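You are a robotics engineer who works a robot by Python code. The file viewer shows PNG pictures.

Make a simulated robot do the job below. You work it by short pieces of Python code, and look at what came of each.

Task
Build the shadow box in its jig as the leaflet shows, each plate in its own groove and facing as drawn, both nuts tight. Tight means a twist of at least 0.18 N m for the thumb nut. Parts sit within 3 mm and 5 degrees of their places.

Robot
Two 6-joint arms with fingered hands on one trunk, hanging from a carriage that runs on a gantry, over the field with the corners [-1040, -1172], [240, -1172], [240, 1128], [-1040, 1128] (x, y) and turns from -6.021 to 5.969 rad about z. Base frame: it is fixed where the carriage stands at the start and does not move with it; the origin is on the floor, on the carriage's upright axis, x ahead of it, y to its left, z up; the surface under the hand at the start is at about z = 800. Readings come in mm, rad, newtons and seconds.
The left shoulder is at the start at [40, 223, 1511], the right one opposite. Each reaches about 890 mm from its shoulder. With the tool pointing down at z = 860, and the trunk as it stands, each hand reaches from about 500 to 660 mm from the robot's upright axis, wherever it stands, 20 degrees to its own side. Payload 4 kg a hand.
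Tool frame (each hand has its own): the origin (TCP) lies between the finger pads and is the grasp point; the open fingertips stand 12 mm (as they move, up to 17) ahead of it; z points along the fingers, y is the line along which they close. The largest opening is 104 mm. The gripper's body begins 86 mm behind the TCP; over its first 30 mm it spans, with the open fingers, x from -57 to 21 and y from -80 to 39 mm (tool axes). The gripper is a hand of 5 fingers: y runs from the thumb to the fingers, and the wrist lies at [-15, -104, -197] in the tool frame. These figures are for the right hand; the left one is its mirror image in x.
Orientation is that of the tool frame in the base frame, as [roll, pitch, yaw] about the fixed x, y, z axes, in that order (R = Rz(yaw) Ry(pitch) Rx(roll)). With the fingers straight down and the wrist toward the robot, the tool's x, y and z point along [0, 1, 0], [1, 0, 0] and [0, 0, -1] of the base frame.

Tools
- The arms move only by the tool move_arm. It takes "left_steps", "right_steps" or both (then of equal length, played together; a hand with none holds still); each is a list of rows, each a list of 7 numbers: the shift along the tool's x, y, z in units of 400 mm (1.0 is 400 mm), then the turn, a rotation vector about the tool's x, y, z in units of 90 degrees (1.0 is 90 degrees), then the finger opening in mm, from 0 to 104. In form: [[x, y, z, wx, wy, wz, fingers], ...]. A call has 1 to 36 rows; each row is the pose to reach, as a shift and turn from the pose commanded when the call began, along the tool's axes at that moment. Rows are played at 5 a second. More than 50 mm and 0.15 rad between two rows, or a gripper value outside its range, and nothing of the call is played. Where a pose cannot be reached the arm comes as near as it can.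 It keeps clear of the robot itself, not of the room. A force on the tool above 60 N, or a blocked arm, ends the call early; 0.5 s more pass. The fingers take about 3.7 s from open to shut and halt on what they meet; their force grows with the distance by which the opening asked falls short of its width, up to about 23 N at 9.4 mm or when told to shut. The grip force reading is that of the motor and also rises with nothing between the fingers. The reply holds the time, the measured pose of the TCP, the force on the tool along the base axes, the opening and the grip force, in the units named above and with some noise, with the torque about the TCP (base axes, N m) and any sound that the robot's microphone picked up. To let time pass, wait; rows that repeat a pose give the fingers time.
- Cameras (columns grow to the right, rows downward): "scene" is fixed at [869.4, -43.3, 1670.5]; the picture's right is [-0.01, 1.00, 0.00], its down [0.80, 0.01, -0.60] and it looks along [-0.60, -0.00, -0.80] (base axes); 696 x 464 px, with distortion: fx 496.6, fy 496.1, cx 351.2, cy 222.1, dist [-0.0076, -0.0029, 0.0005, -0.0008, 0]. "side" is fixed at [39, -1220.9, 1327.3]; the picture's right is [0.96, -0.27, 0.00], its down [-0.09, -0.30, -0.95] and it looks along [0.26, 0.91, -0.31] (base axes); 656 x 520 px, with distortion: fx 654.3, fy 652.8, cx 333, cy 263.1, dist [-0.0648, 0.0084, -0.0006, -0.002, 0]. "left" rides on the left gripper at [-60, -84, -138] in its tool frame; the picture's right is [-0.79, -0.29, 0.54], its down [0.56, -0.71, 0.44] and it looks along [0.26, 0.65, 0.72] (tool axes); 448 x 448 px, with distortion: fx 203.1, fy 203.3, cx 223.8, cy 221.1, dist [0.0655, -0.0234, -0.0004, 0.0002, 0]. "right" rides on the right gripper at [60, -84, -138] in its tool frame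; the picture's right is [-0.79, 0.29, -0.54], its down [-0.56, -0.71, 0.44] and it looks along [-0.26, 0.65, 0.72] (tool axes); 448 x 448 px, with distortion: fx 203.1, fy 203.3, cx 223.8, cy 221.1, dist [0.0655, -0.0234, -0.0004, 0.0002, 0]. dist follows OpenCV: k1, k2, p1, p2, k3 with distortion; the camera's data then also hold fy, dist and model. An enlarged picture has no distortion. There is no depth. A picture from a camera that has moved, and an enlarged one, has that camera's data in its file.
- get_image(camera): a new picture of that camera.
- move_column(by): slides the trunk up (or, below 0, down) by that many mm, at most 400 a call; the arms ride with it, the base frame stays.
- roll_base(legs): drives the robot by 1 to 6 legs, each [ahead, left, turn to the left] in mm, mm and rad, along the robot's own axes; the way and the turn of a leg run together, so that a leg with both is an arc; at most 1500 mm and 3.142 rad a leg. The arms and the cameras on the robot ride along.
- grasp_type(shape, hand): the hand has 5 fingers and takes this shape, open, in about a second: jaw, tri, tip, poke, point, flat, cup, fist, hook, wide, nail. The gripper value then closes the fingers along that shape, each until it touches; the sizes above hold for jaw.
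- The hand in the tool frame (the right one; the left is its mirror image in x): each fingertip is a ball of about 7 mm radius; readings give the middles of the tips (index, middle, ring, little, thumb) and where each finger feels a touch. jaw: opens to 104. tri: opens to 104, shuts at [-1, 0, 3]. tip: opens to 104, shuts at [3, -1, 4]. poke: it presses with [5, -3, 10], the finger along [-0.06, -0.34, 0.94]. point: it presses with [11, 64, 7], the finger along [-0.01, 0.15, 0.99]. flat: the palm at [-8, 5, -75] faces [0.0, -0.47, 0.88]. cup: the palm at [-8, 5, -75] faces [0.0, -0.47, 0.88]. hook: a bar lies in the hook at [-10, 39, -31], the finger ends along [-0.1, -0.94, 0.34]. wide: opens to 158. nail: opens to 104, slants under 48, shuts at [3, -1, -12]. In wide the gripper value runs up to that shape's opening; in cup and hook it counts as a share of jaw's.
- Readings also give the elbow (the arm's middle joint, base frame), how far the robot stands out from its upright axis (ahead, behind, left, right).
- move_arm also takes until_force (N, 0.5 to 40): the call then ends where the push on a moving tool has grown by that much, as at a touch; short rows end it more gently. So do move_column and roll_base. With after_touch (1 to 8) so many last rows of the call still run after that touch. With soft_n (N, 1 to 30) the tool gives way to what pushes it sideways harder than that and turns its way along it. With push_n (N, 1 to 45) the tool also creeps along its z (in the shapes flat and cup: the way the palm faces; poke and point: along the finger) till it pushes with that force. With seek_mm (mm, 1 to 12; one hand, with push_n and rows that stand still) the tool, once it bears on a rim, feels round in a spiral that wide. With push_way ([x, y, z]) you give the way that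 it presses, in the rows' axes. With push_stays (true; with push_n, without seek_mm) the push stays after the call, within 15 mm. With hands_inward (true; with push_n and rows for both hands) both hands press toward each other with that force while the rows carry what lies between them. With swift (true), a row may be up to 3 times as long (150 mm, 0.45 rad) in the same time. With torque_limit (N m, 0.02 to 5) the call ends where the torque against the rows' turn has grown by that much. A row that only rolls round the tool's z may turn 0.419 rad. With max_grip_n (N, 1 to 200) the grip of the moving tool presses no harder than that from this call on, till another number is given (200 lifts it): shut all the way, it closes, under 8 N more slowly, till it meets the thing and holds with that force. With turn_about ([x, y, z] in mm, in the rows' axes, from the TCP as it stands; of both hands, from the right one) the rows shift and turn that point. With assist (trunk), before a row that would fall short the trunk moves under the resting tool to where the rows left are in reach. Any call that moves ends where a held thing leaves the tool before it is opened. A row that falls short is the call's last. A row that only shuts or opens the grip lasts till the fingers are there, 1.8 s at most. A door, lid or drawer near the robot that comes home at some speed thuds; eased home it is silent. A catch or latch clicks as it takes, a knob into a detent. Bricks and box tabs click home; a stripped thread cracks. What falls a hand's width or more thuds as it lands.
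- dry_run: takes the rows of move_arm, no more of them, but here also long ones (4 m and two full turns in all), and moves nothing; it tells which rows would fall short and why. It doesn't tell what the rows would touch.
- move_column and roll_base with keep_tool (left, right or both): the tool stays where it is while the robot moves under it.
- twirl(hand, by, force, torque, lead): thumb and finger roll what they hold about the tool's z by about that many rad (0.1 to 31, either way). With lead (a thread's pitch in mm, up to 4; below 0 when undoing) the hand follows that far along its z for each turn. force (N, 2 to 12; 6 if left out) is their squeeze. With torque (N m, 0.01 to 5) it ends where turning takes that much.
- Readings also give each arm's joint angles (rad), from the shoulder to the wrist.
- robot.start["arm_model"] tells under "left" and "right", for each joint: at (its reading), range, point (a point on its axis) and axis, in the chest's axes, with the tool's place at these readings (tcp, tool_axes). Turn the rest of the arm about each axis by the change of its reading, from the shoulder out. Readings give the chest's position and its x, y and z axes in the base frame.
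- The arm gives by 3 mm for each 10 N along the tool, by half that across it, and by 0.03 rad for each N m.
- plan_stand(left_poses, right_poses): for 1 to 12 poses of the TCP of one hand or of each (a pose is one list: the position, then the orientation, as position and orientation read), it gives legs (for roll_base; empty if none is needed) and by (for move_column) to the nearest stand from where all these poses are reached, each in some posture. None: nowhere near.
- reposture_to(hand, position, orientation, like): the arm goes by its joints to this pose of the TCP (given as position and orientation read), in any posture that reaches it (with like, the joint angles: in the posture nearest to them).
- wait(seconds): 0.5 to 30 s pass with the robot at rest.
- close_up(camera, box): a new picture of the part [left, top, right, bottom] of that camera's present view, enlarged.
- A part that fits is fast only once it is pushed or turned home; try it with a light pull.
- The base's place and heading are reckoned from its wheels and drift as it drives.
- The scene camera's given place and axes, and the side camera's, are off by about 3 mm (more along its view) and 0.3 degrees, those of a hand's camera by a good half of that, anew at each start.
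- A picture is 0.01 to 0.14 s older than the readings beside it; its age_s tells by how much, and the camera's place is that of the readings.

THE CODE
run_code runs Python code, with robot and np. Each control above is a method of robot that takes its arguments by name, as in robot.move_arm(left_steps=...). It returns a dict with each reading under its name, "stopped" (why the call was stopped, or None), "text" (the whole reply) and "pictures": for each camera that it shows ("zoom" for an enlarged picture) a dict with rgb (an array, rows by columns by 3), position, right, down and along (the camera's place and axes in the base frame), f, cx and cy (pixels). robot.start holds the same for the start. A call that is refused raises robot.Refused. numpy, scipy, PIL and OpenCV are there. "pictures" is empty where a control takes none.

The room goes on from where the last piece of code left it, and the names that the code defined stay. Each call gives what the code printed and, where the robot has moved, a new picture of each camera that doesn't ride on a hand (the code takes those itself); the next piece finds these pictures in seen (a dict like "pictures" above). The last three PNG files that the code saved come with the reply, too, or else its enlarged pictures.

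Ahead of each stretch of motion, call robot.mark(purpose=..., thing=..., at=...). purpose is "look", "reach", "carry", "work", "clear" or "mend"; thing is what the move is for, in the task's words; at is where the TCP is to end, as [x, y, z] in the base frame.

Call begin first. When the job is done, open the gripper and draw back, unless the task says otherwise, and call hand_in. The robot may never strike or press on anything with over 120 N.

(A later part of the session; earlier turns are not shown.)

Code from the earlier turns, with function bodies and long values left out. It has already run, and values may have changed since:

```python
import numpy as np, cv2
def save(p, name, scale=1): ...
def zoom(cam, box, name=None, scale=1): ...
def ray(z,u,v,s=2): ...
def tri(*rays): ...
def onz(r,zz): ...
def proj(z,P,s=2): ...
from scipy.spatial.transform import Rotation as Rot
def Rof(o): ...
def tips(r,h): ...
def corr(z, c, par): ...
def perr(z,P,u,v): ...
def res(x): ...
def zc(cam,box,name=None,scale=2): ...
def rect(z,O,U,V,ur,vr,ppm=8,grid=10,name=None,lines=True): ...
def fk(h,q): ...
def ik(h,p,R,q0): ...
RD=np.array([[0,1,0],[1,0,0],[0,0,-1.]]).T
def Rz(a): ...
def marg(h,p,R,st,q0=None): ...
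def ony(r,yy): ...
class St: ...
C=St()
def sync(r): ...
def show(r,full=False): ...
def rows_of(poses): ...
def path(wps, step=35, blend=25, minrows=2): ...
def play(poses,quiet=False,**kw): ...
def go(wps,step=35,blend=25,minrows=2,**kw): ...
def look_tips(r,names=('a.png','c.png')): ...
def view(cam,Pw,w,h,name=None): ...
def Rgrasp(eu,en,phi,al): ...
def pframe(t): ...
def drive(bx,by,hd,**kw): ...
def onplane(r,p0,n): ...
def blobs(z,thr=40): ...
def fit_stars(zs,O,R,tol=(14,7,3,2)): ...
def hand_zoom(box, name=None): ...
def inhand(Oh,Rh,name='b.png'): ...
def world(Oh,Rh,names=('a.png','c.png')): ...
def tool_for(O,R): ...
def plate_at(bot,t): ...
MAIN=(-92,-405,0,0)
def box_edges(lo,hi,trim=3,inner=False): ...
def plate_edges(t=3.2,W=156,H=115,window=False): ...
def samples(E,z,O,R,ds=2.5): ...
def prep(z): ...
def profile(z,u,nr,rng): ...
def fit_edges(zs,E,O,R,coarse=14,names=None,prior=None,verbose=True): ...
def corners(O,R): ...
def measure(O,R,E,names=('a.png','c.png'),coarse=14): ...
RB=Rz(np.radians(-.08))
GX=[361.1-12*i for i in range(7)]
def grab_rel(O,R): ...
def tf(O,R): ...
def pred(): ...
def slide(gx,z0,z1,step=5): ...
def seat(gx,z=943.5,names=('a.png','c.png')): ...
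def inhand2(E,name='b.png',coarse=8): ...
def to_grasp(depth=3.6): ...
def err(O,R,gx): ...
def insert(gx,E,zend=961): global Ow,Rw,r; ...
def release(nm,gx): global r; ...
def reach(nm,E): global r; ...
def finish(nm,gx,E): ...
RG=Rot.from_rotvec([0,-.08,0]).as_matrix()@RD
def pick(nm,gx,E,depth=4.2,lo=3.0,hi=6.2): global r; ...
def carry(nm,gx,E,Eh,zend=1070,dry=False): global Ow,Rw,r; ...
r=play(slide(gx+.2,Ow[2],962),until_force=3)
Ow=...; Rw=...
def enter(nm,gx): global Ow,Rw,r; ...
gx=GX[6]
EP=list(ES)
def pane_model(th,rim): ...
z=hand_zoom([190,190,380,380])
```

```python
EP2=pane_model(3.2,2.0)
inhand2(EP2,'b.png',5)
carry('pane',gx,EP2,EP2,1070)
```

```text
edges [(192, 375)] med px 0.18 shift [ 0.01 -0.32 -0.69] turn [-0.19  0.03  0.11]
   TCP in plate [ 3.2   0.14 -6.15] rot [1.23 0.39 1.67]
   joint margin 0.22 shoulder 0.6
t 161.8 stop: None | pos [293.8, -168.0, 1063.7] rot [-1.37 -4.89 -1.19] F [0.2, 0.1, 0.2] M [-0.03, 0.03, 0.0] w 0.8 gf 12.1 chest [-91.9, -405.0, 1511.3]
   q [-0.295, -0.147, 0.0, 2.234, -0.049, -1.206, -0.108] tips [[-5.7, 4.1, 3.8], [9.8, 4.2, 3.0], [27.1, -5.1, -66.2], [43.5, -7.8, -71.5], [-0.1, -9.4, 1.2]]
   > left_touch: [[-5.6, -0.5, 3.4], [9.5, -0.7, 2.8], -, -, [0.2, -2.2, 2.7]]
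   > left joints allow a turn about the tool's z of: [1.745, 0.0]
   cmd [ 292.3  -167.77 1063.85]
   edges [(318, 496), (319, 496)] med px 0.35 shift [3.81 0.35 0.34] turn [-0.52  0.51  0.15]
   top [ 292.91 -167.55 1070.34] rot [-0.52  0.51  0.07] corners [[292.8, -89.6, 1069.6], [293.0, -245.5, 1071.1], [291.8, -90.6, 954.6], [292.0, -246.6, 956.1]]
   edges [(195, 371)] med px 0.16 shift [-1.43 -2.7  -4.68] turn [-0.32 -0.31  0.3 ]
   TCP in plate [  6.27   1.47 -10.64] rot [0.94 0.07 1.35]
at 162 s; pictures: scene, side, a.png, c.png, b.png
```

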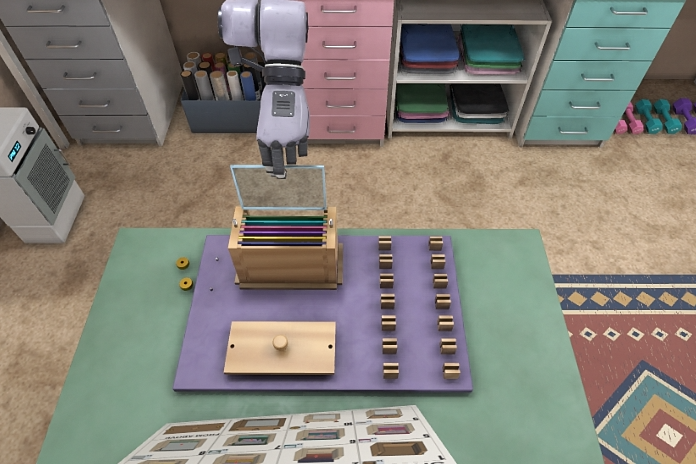

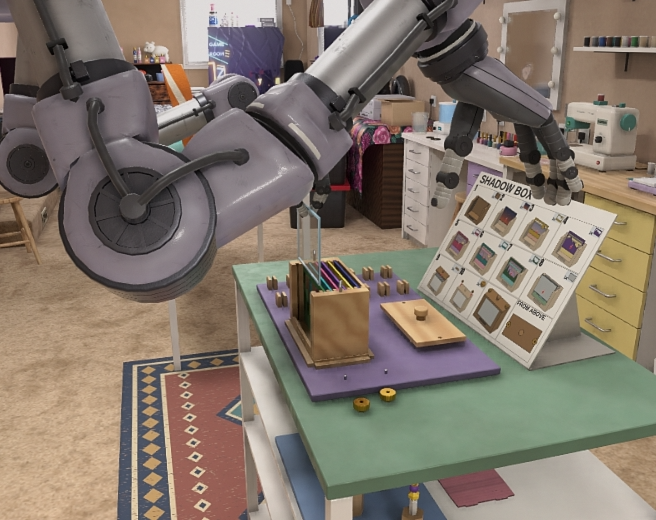

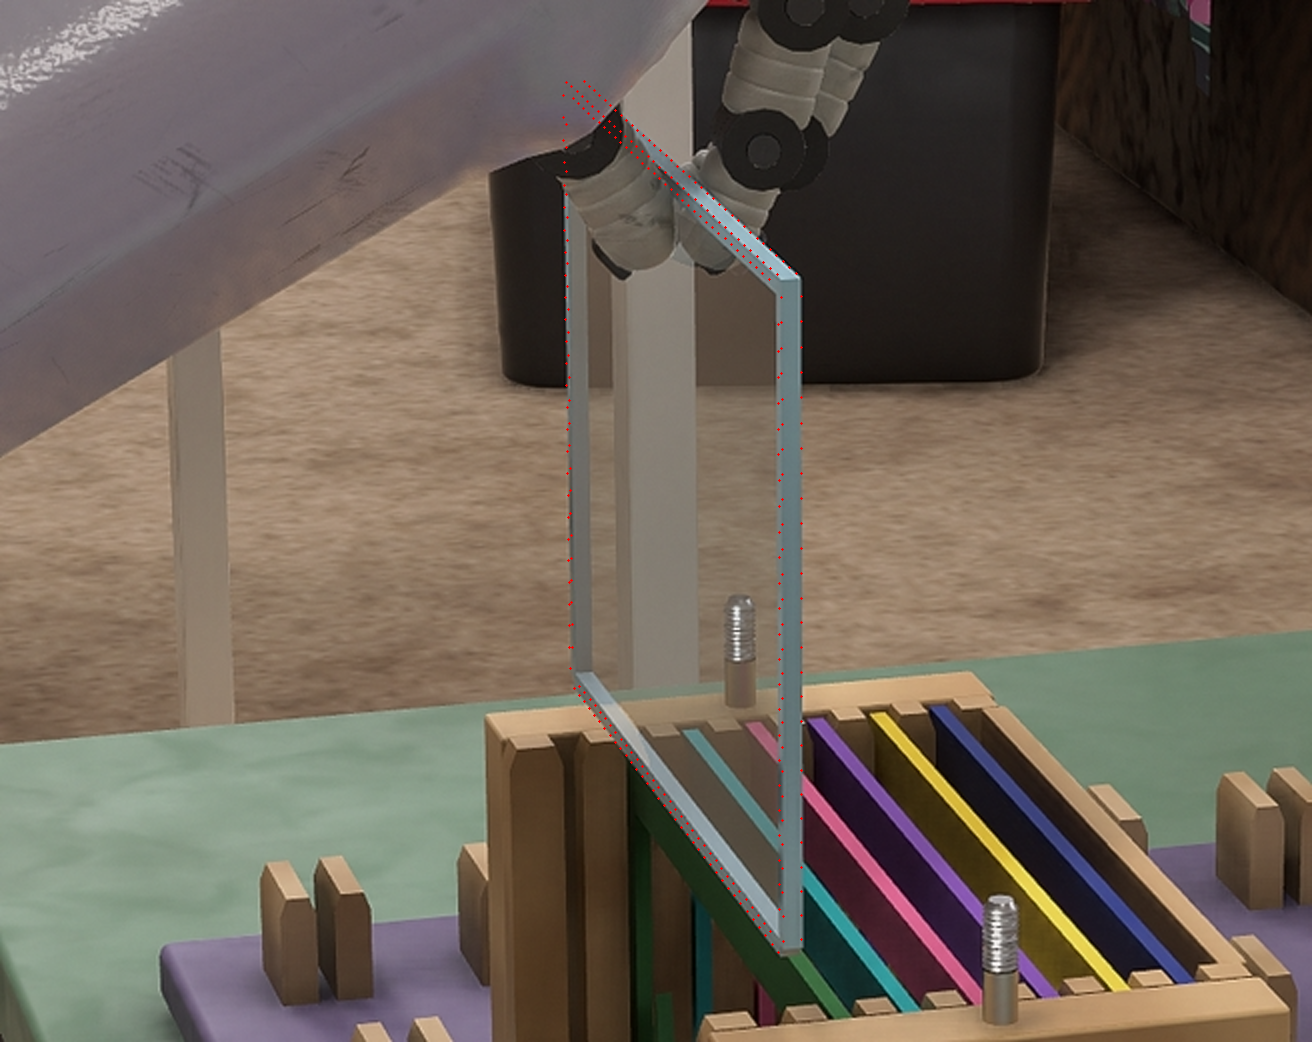

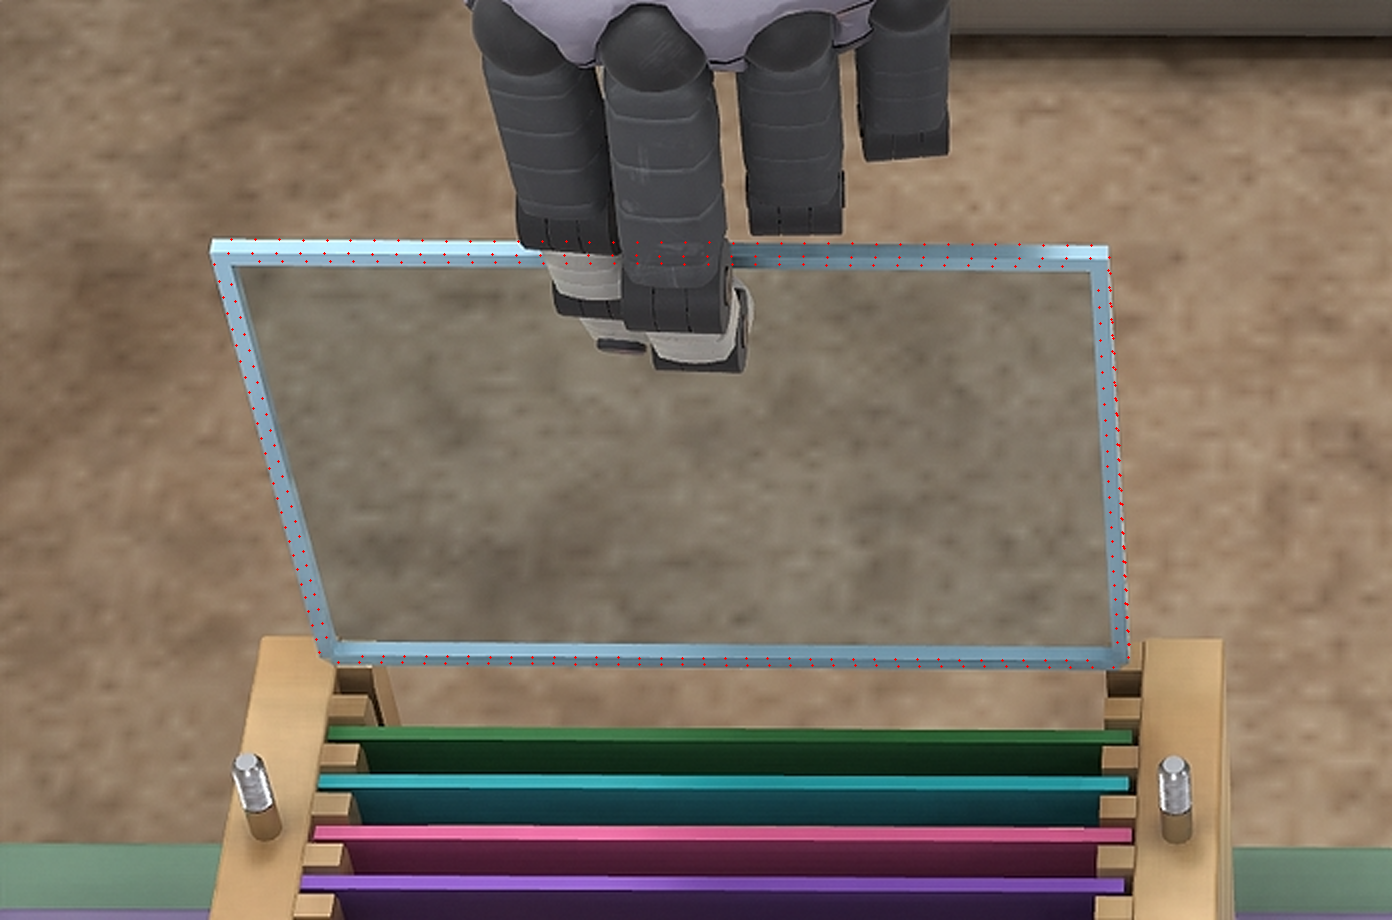

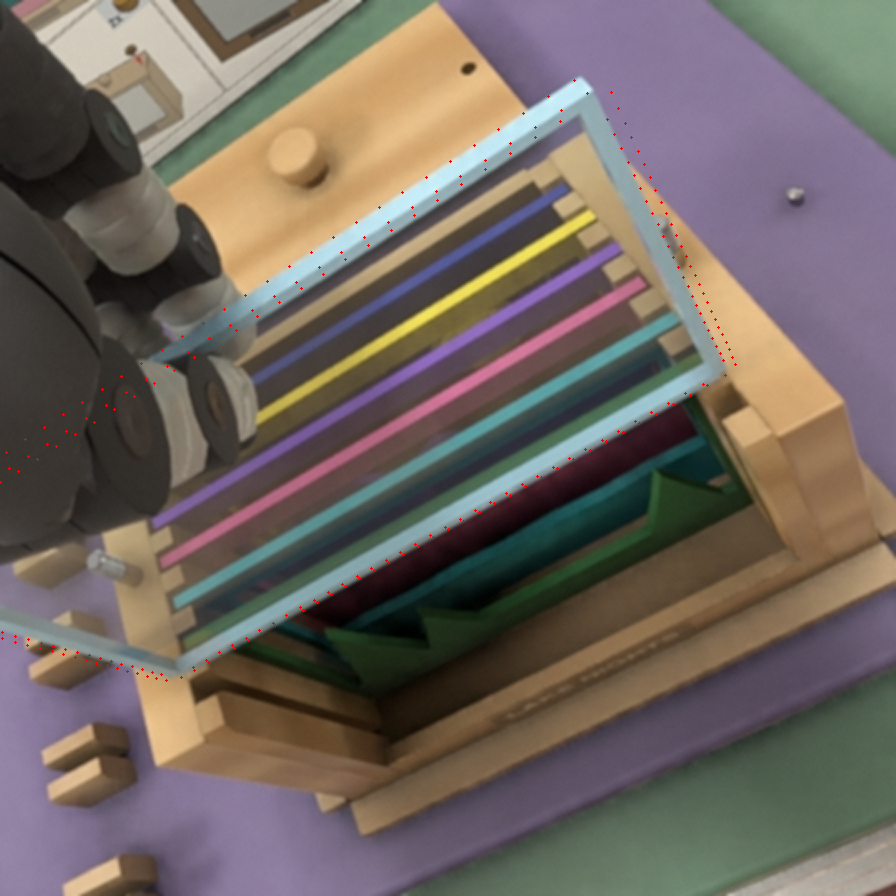

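```python
C.Oc,C.Rc=C.Oh.copy(),C.Rh.copy()
for th,rim in ((3.3,3),(3.6,3),(3.4,2.5),(3,3)):
    O,R=fit_edges(C.zs,pane_model(th,rim),Ow,Rw,4,('a.png','c.png') if th==3.3 else None); print(th,rim,O,corners(O,R).round(1).tolist())
    if th==3.3: O1,R1=O,R
print(GX,gx)
```

```text
edges [(350, 496), (428, 496)] med px 0.34 shift [-0.04 -0.12 -0.14] turn [ 0.01 -0.13 -0.05]
3.3 3 [ 292.87 -167.67 1070.2 ] [[292.8, -89.7, 1069.5], [292.9, -245.7, 1070.9], [292.1, -90.7, 954.5], [292.1, -246.7, 955.9]]
   edges [(347, 496), (427, 496)] med px 0.28 shift [-0.   -0.12 -0.09] turn [ 0.02 -0.15 -0.08]
3.6 3 [ 292.91 -167.68 1070.26] [[292.9, -89.7, 1069.6], [292.9, -245.7, 1070.9], [292.2, -90.7, 954.6], [292.2, -246.7, 955.9]]
   edges [(351, 496), (390, 496)] med px 0.34 shift [ 0.01  0.2  -0.04] turn [ 0.02 -0.14 -0.08]
3.4 2.5 [ 292.92 -167.35 1070.31] [[292.9, -89.4, 1069.6], [292.9, -245.3, 1071.0], [292.2, -90.4, 954.6], [292.2, -246.4, 956.0]]
   edges [(327, 496), (433, 496)] med px 0.38 shift [-0.17 -0.04 -0.37] turn [-0.07 -0.25  0.06]
3 3 [ 292.75 -167.6  1069.97] [[292.6, -89.6, 1069.2], [292.9, -245.6, 1070.8], [292.0, -90.8, 954.2], [292.4, -246.8, 955.8]]
[361.1, 349.1, 337.1, 325.1, 313.1, 301.1, 289.1] 289.1
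at 162 s; pictures: a.png, c.png
```

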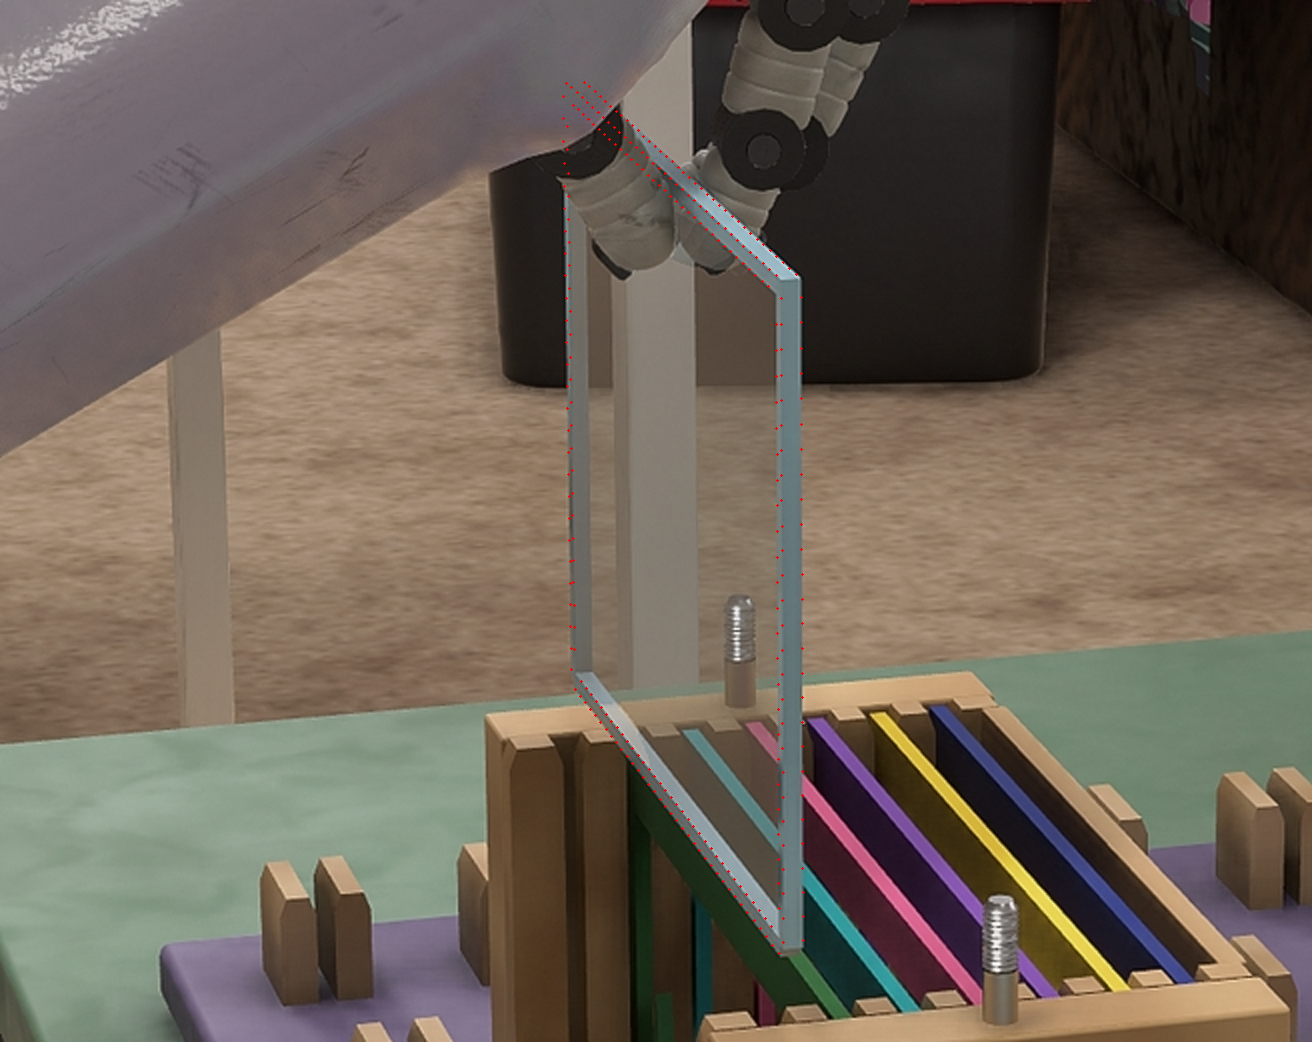

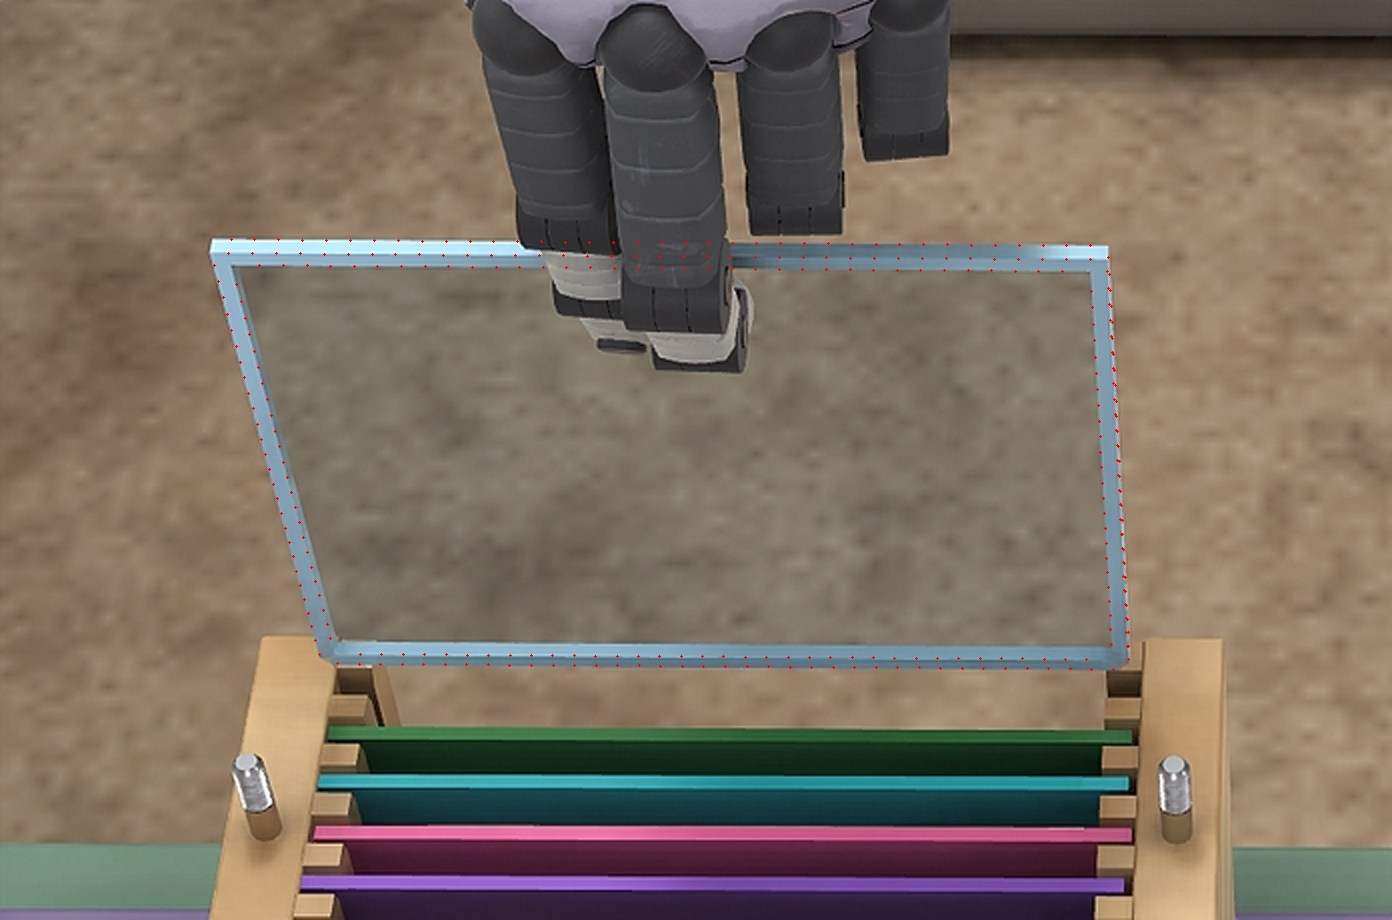

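```python
Ow,Rw=O1,R1
ok=enter('pane',gx-.3); print(ok)
```

```text
t 166.8 stop: None | pos [290.5, -168.7, 957.5] rot [-0.77 -5.29 -1.73] F [0.0, 0.5, -0.1] M [0.02, 0.02, -0.01] w 0.0 gf 12.4 chest [-91.9, -405.0, 1511.3]
   q [-0.344, -0.103, 0.0, 1.918, -0.026, -0.836, -0.086] tips [[-5.7, 4.1, 3.8], [10.0, 3.9, 4.1], [27.1, -5.1, -66.2], [43.5, -7.8, -71.5], [-0.1, -9.4, 1.2]]
   > left_touch: [[-6.0, 0.0, 3.3], [10.4, -0.6, 2.7], -, -, [0.6, -3.0, 2.5]]
   > left joints allow a turn about the tool's z of: [2.094, -0.175]
   cmd [ 288.47 -167.94  956.8 ]
t 168.3 stop: None | pos [290.3, -168.7, 957.7] rot [-0.77 -5.29 -1.73] F [-0.5, -0.4, 0.6] M [0.01, -0.02, 0.06] w 20.7 gf 0.1 chest [-91.9, -405.0, 1511.3]
   q [-0.344, -0.103, 0.0, 1.918, -0.026, -0.838, -0.086] tips [[-7.1, 17.0, 3.5], [10.1, 16.2, 4.3], [25.4, -6.7, -57.0], [43.0, -9.8, -61.4], [-0.4, -18.5, 3.2]]
   > left_mean force: [0.07, 0.21, -0.38]
   > right_mean force: [0.01, -0.05, -0.03]
   > left joints allow a turn about the tool's z of: [2.094, -0.175]
   cmd [ 288.47 -167.94  956.8 ]
   edges [(94, 106), (82, 106)] med px 0.08 shift [0.56 0.09 0.29] turn [-0.09 -0.63  0.02]
   seat: ends [[289.4, -89.8, 943.7], [289.3, -245.8, 943.9]]
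True
at 168 s; pictures: scene, side, a.png, c.png
```

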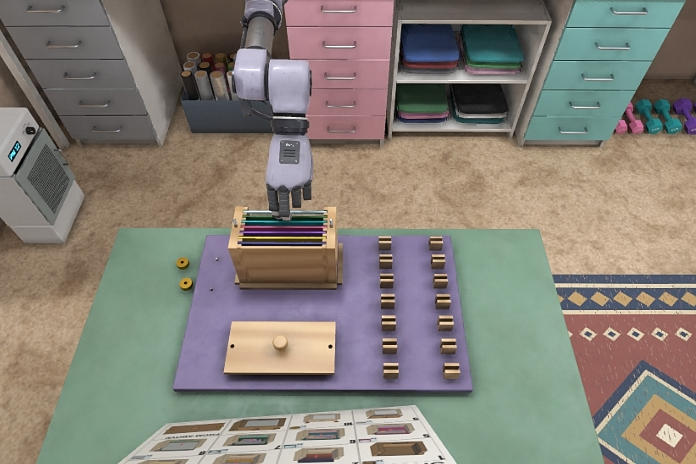

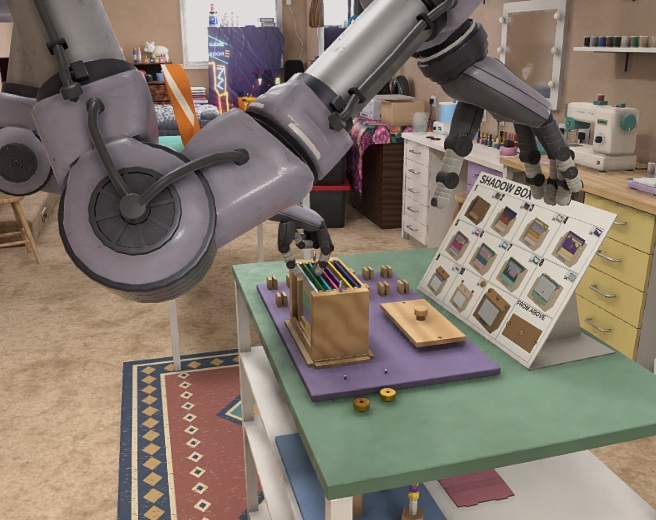

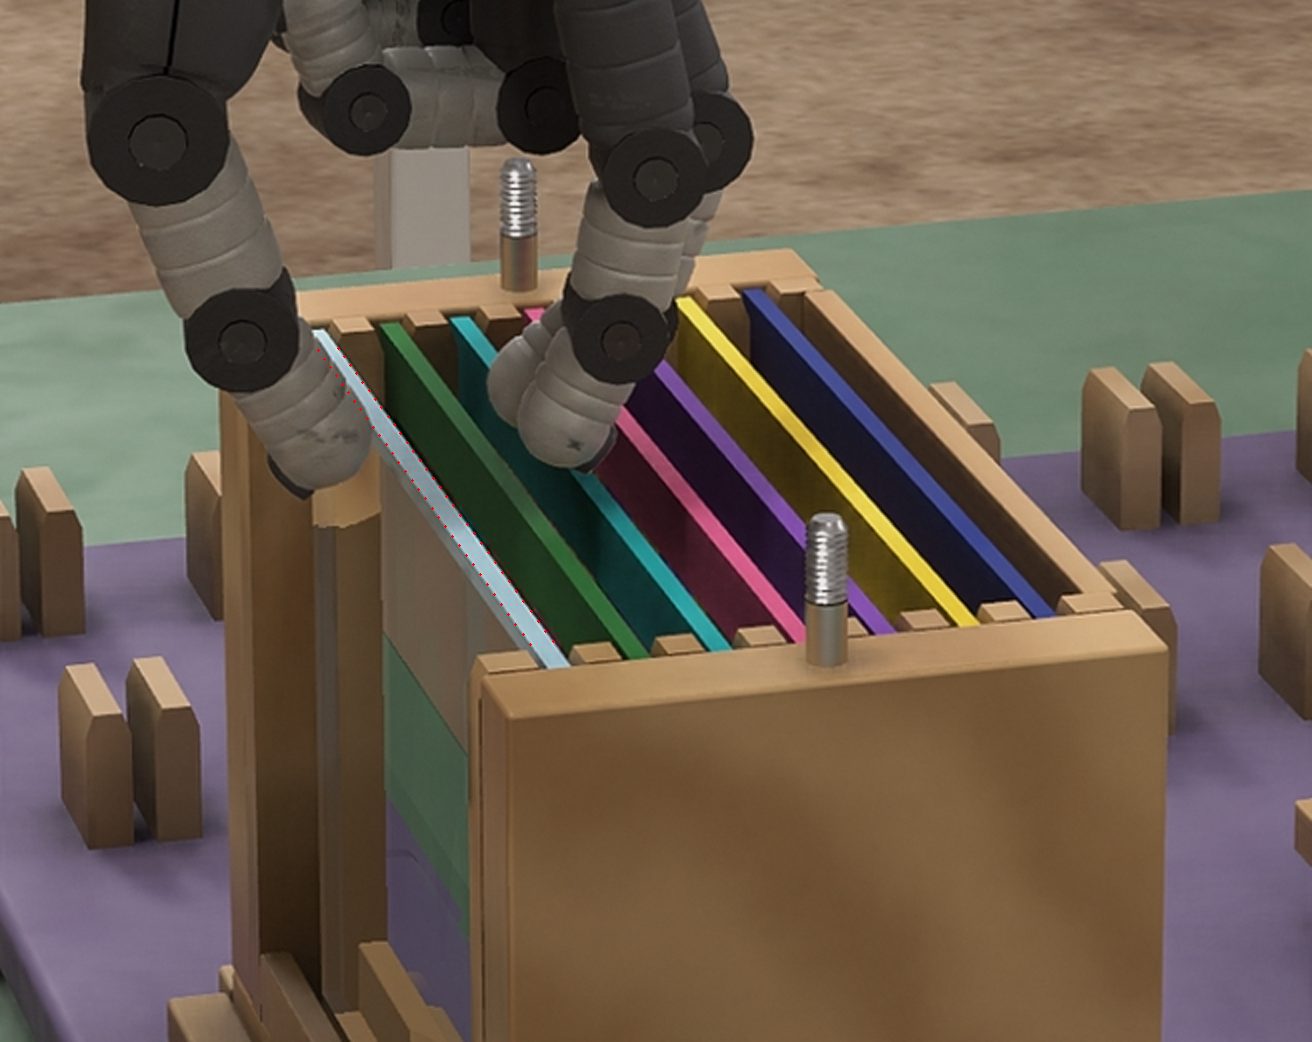

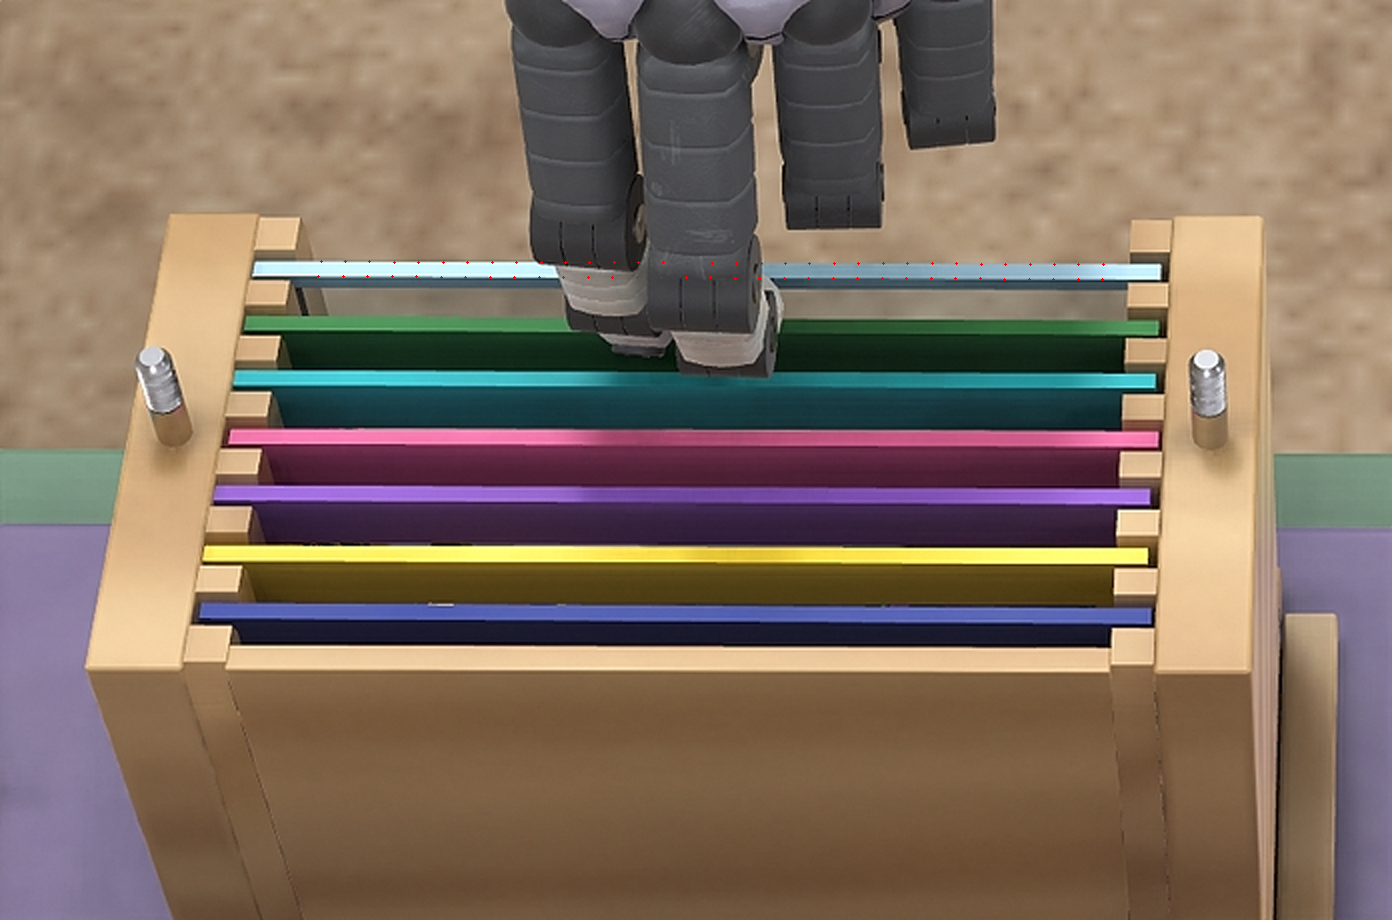

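```python
LID=np.array([510.5,-167.8,837.3])
EL=box_edges([-47.8,-95.1,-8.3],[47.8,95.1,0])
zs=[view('side',LID,55,44),view('scene',LID,66,44)]
O,R=fit_edges(zs,EL,LID,np.eye(3),3,('a.png','c.png')); print(O,np.degrees(Rot.from_matrix(R).as_rotvec()))
print(np.degrees(Rot.from_matrix(RB).as_rotvec()))
z=view('side',LID+[0,0,10],16,13,'b.png')
```

```text
edges [(307, 330), (325, 330)] med px 0.29 shift [-0.01 -0.2  -0.13] turn [-0.01 -0.24 -0.  ]
[ 510.49 -168.    837.17] [-0.01 -0.24 -0.  ]
[ 0.    0.   -0.08]
at 168 s; pictures: a.png, c.png, b.png
```

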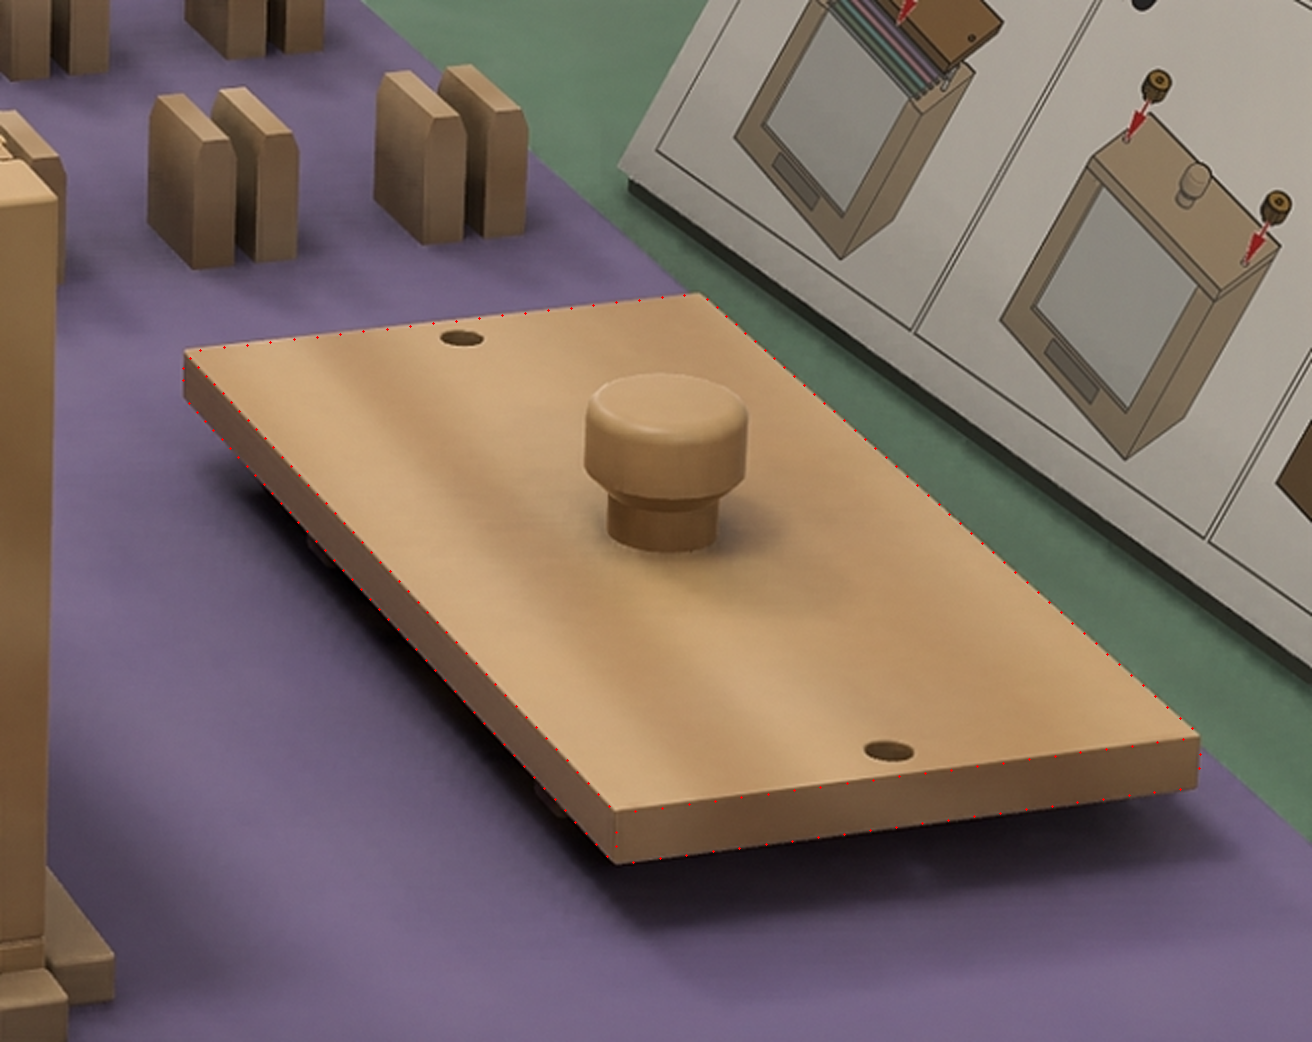

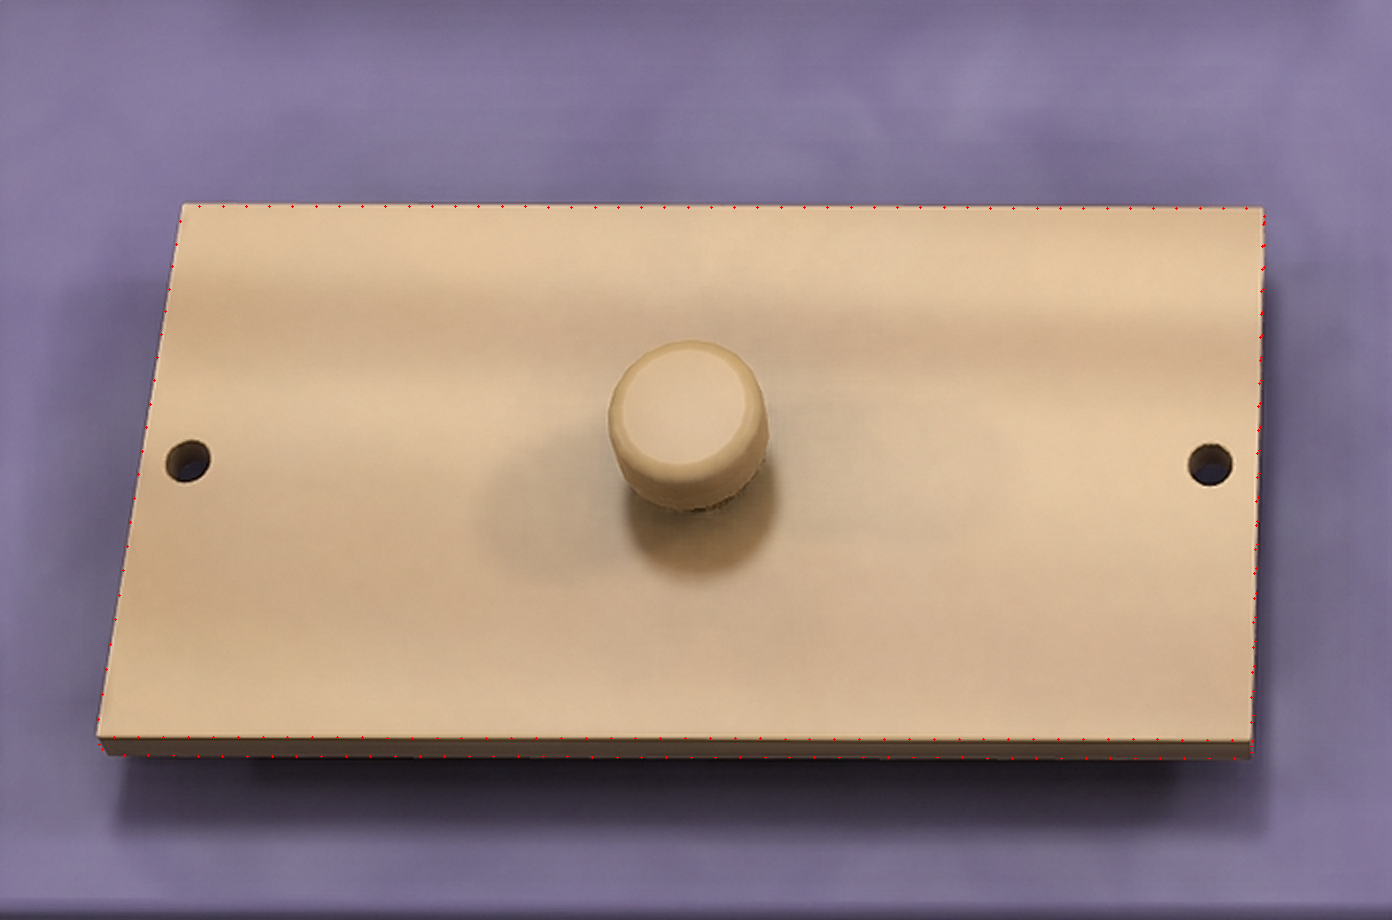

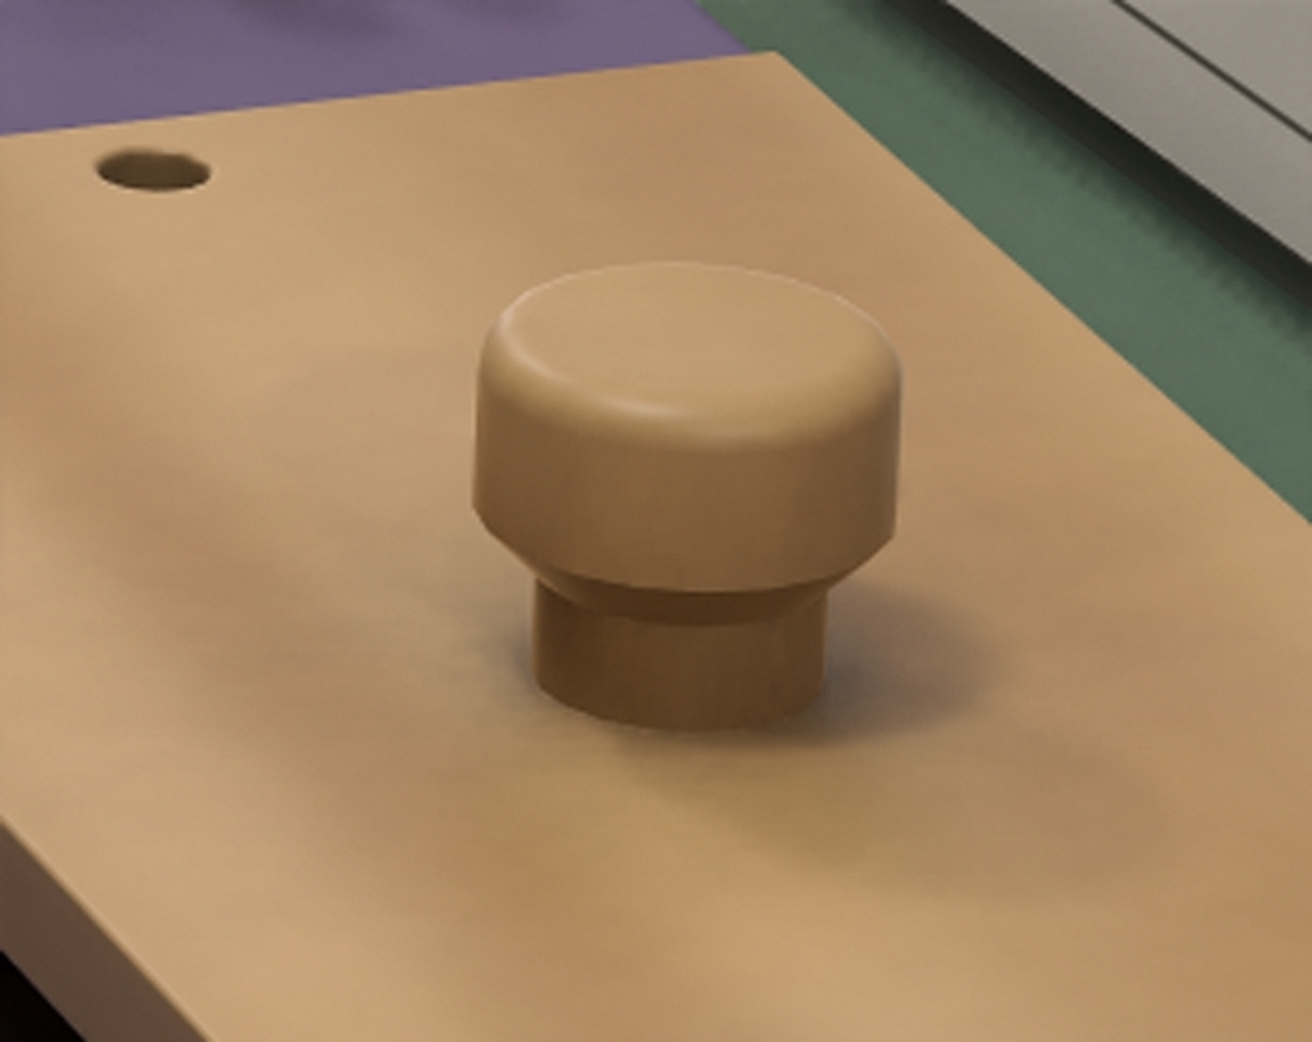

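```python
for uv in ((474,510),(480,360),(895,535),(902,380),(533,680),(826,690)): print(uv,ony(z,*uv,-167.9) if ony.__code__.co_argcount==4 else None)
robot.mark(purpose='reach',thing='lid',at=[510.5,-169.0,857.0])
w=[(C.p+[6,0,26],None,38),([405,-168,992],RD,38),([492,-168.5,950],RD,38),([510.5,-169,895],RD,38),([510.5,-169,857],RD,38)]
ps=path(w,32,20); q=np.array(r['left_joint angles']); mm=[]
for p,R,g in ps: m,q=marg('left',p,R,MAIN,q); mm.append(round(m,2))
print(mm,q); print(np.array([p for p,R,g in ps]).round(0).tolist())
assert min(mm)>.05
r=play(ps)
zs=look_tips(r); print(tips(r,'left')[[0,1,4]])
```

```text
(474, 510) None
(480, 360) None
(895, 535) None
(902, 380) None
(533, 680) None
(826, 690) None
[np.float64(0.29), np.float64(0.29), np.float64(0.29), np.float64(0.29), np.float64(0.3), np.float64(0.31), np.float64(0.32), np.float64(0.32), np.float64(0.33), np.float64(0.34), np.float64(0.34), np.float64(0.35), np.float64(0.35)] [ 0.53 -0.05  0.    0.52 -0.14 -0.41  0.12]
[[292.0, -168.0, 967.0], [304.0, -168.0, 981.0], [331.0, -168.0, 986.0], [360.0, -168.0, 988.0], [389.0, -168.0, 991.0], [417.0, -168.0, 986.0], [444.0, -168.0, 973.0], [470.0, -168.0, 961.0], [492.0, -169.0, 944.0], [503.0, -169.0, 917.0], [510.0, -169.0, 889.0], [510.0, -169.0, 867.0], [510.0, -169.0, 857.0]]
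t 171.4 stop: None | pos [511.0, -169.6, 855.8] rot [-0.06  0.15  0.13] F [-0.4, -0.2, -0.5] M [-0.02, -0.01, -0.01] w 37.6 gf 0.1 chest [-91.9, -405.0, 1511.3]
   q [0.529, -0.052, 0.0, 0.515, -0.143, -0.405, 0.131] tips [[-8.0, 25.5, 3.5], [9.5, 26.1, 3.8], [25.4, -6.7, -57.0], [43.0, -9.8, -61.4], [-0.2, -28.0, 3.4]]
   > left joints allow a turn about the tool's z of: [0.0, 0.0]
   cmd [ 510.5 -169.   857. ]
[[ 536.51 -177.55  852.24]
 [ 537.07 -160.05  851.92]
 [ 482.99 -169.87  852.47]]
at 171 s; pictures: scene, side, a.png, c.png
```

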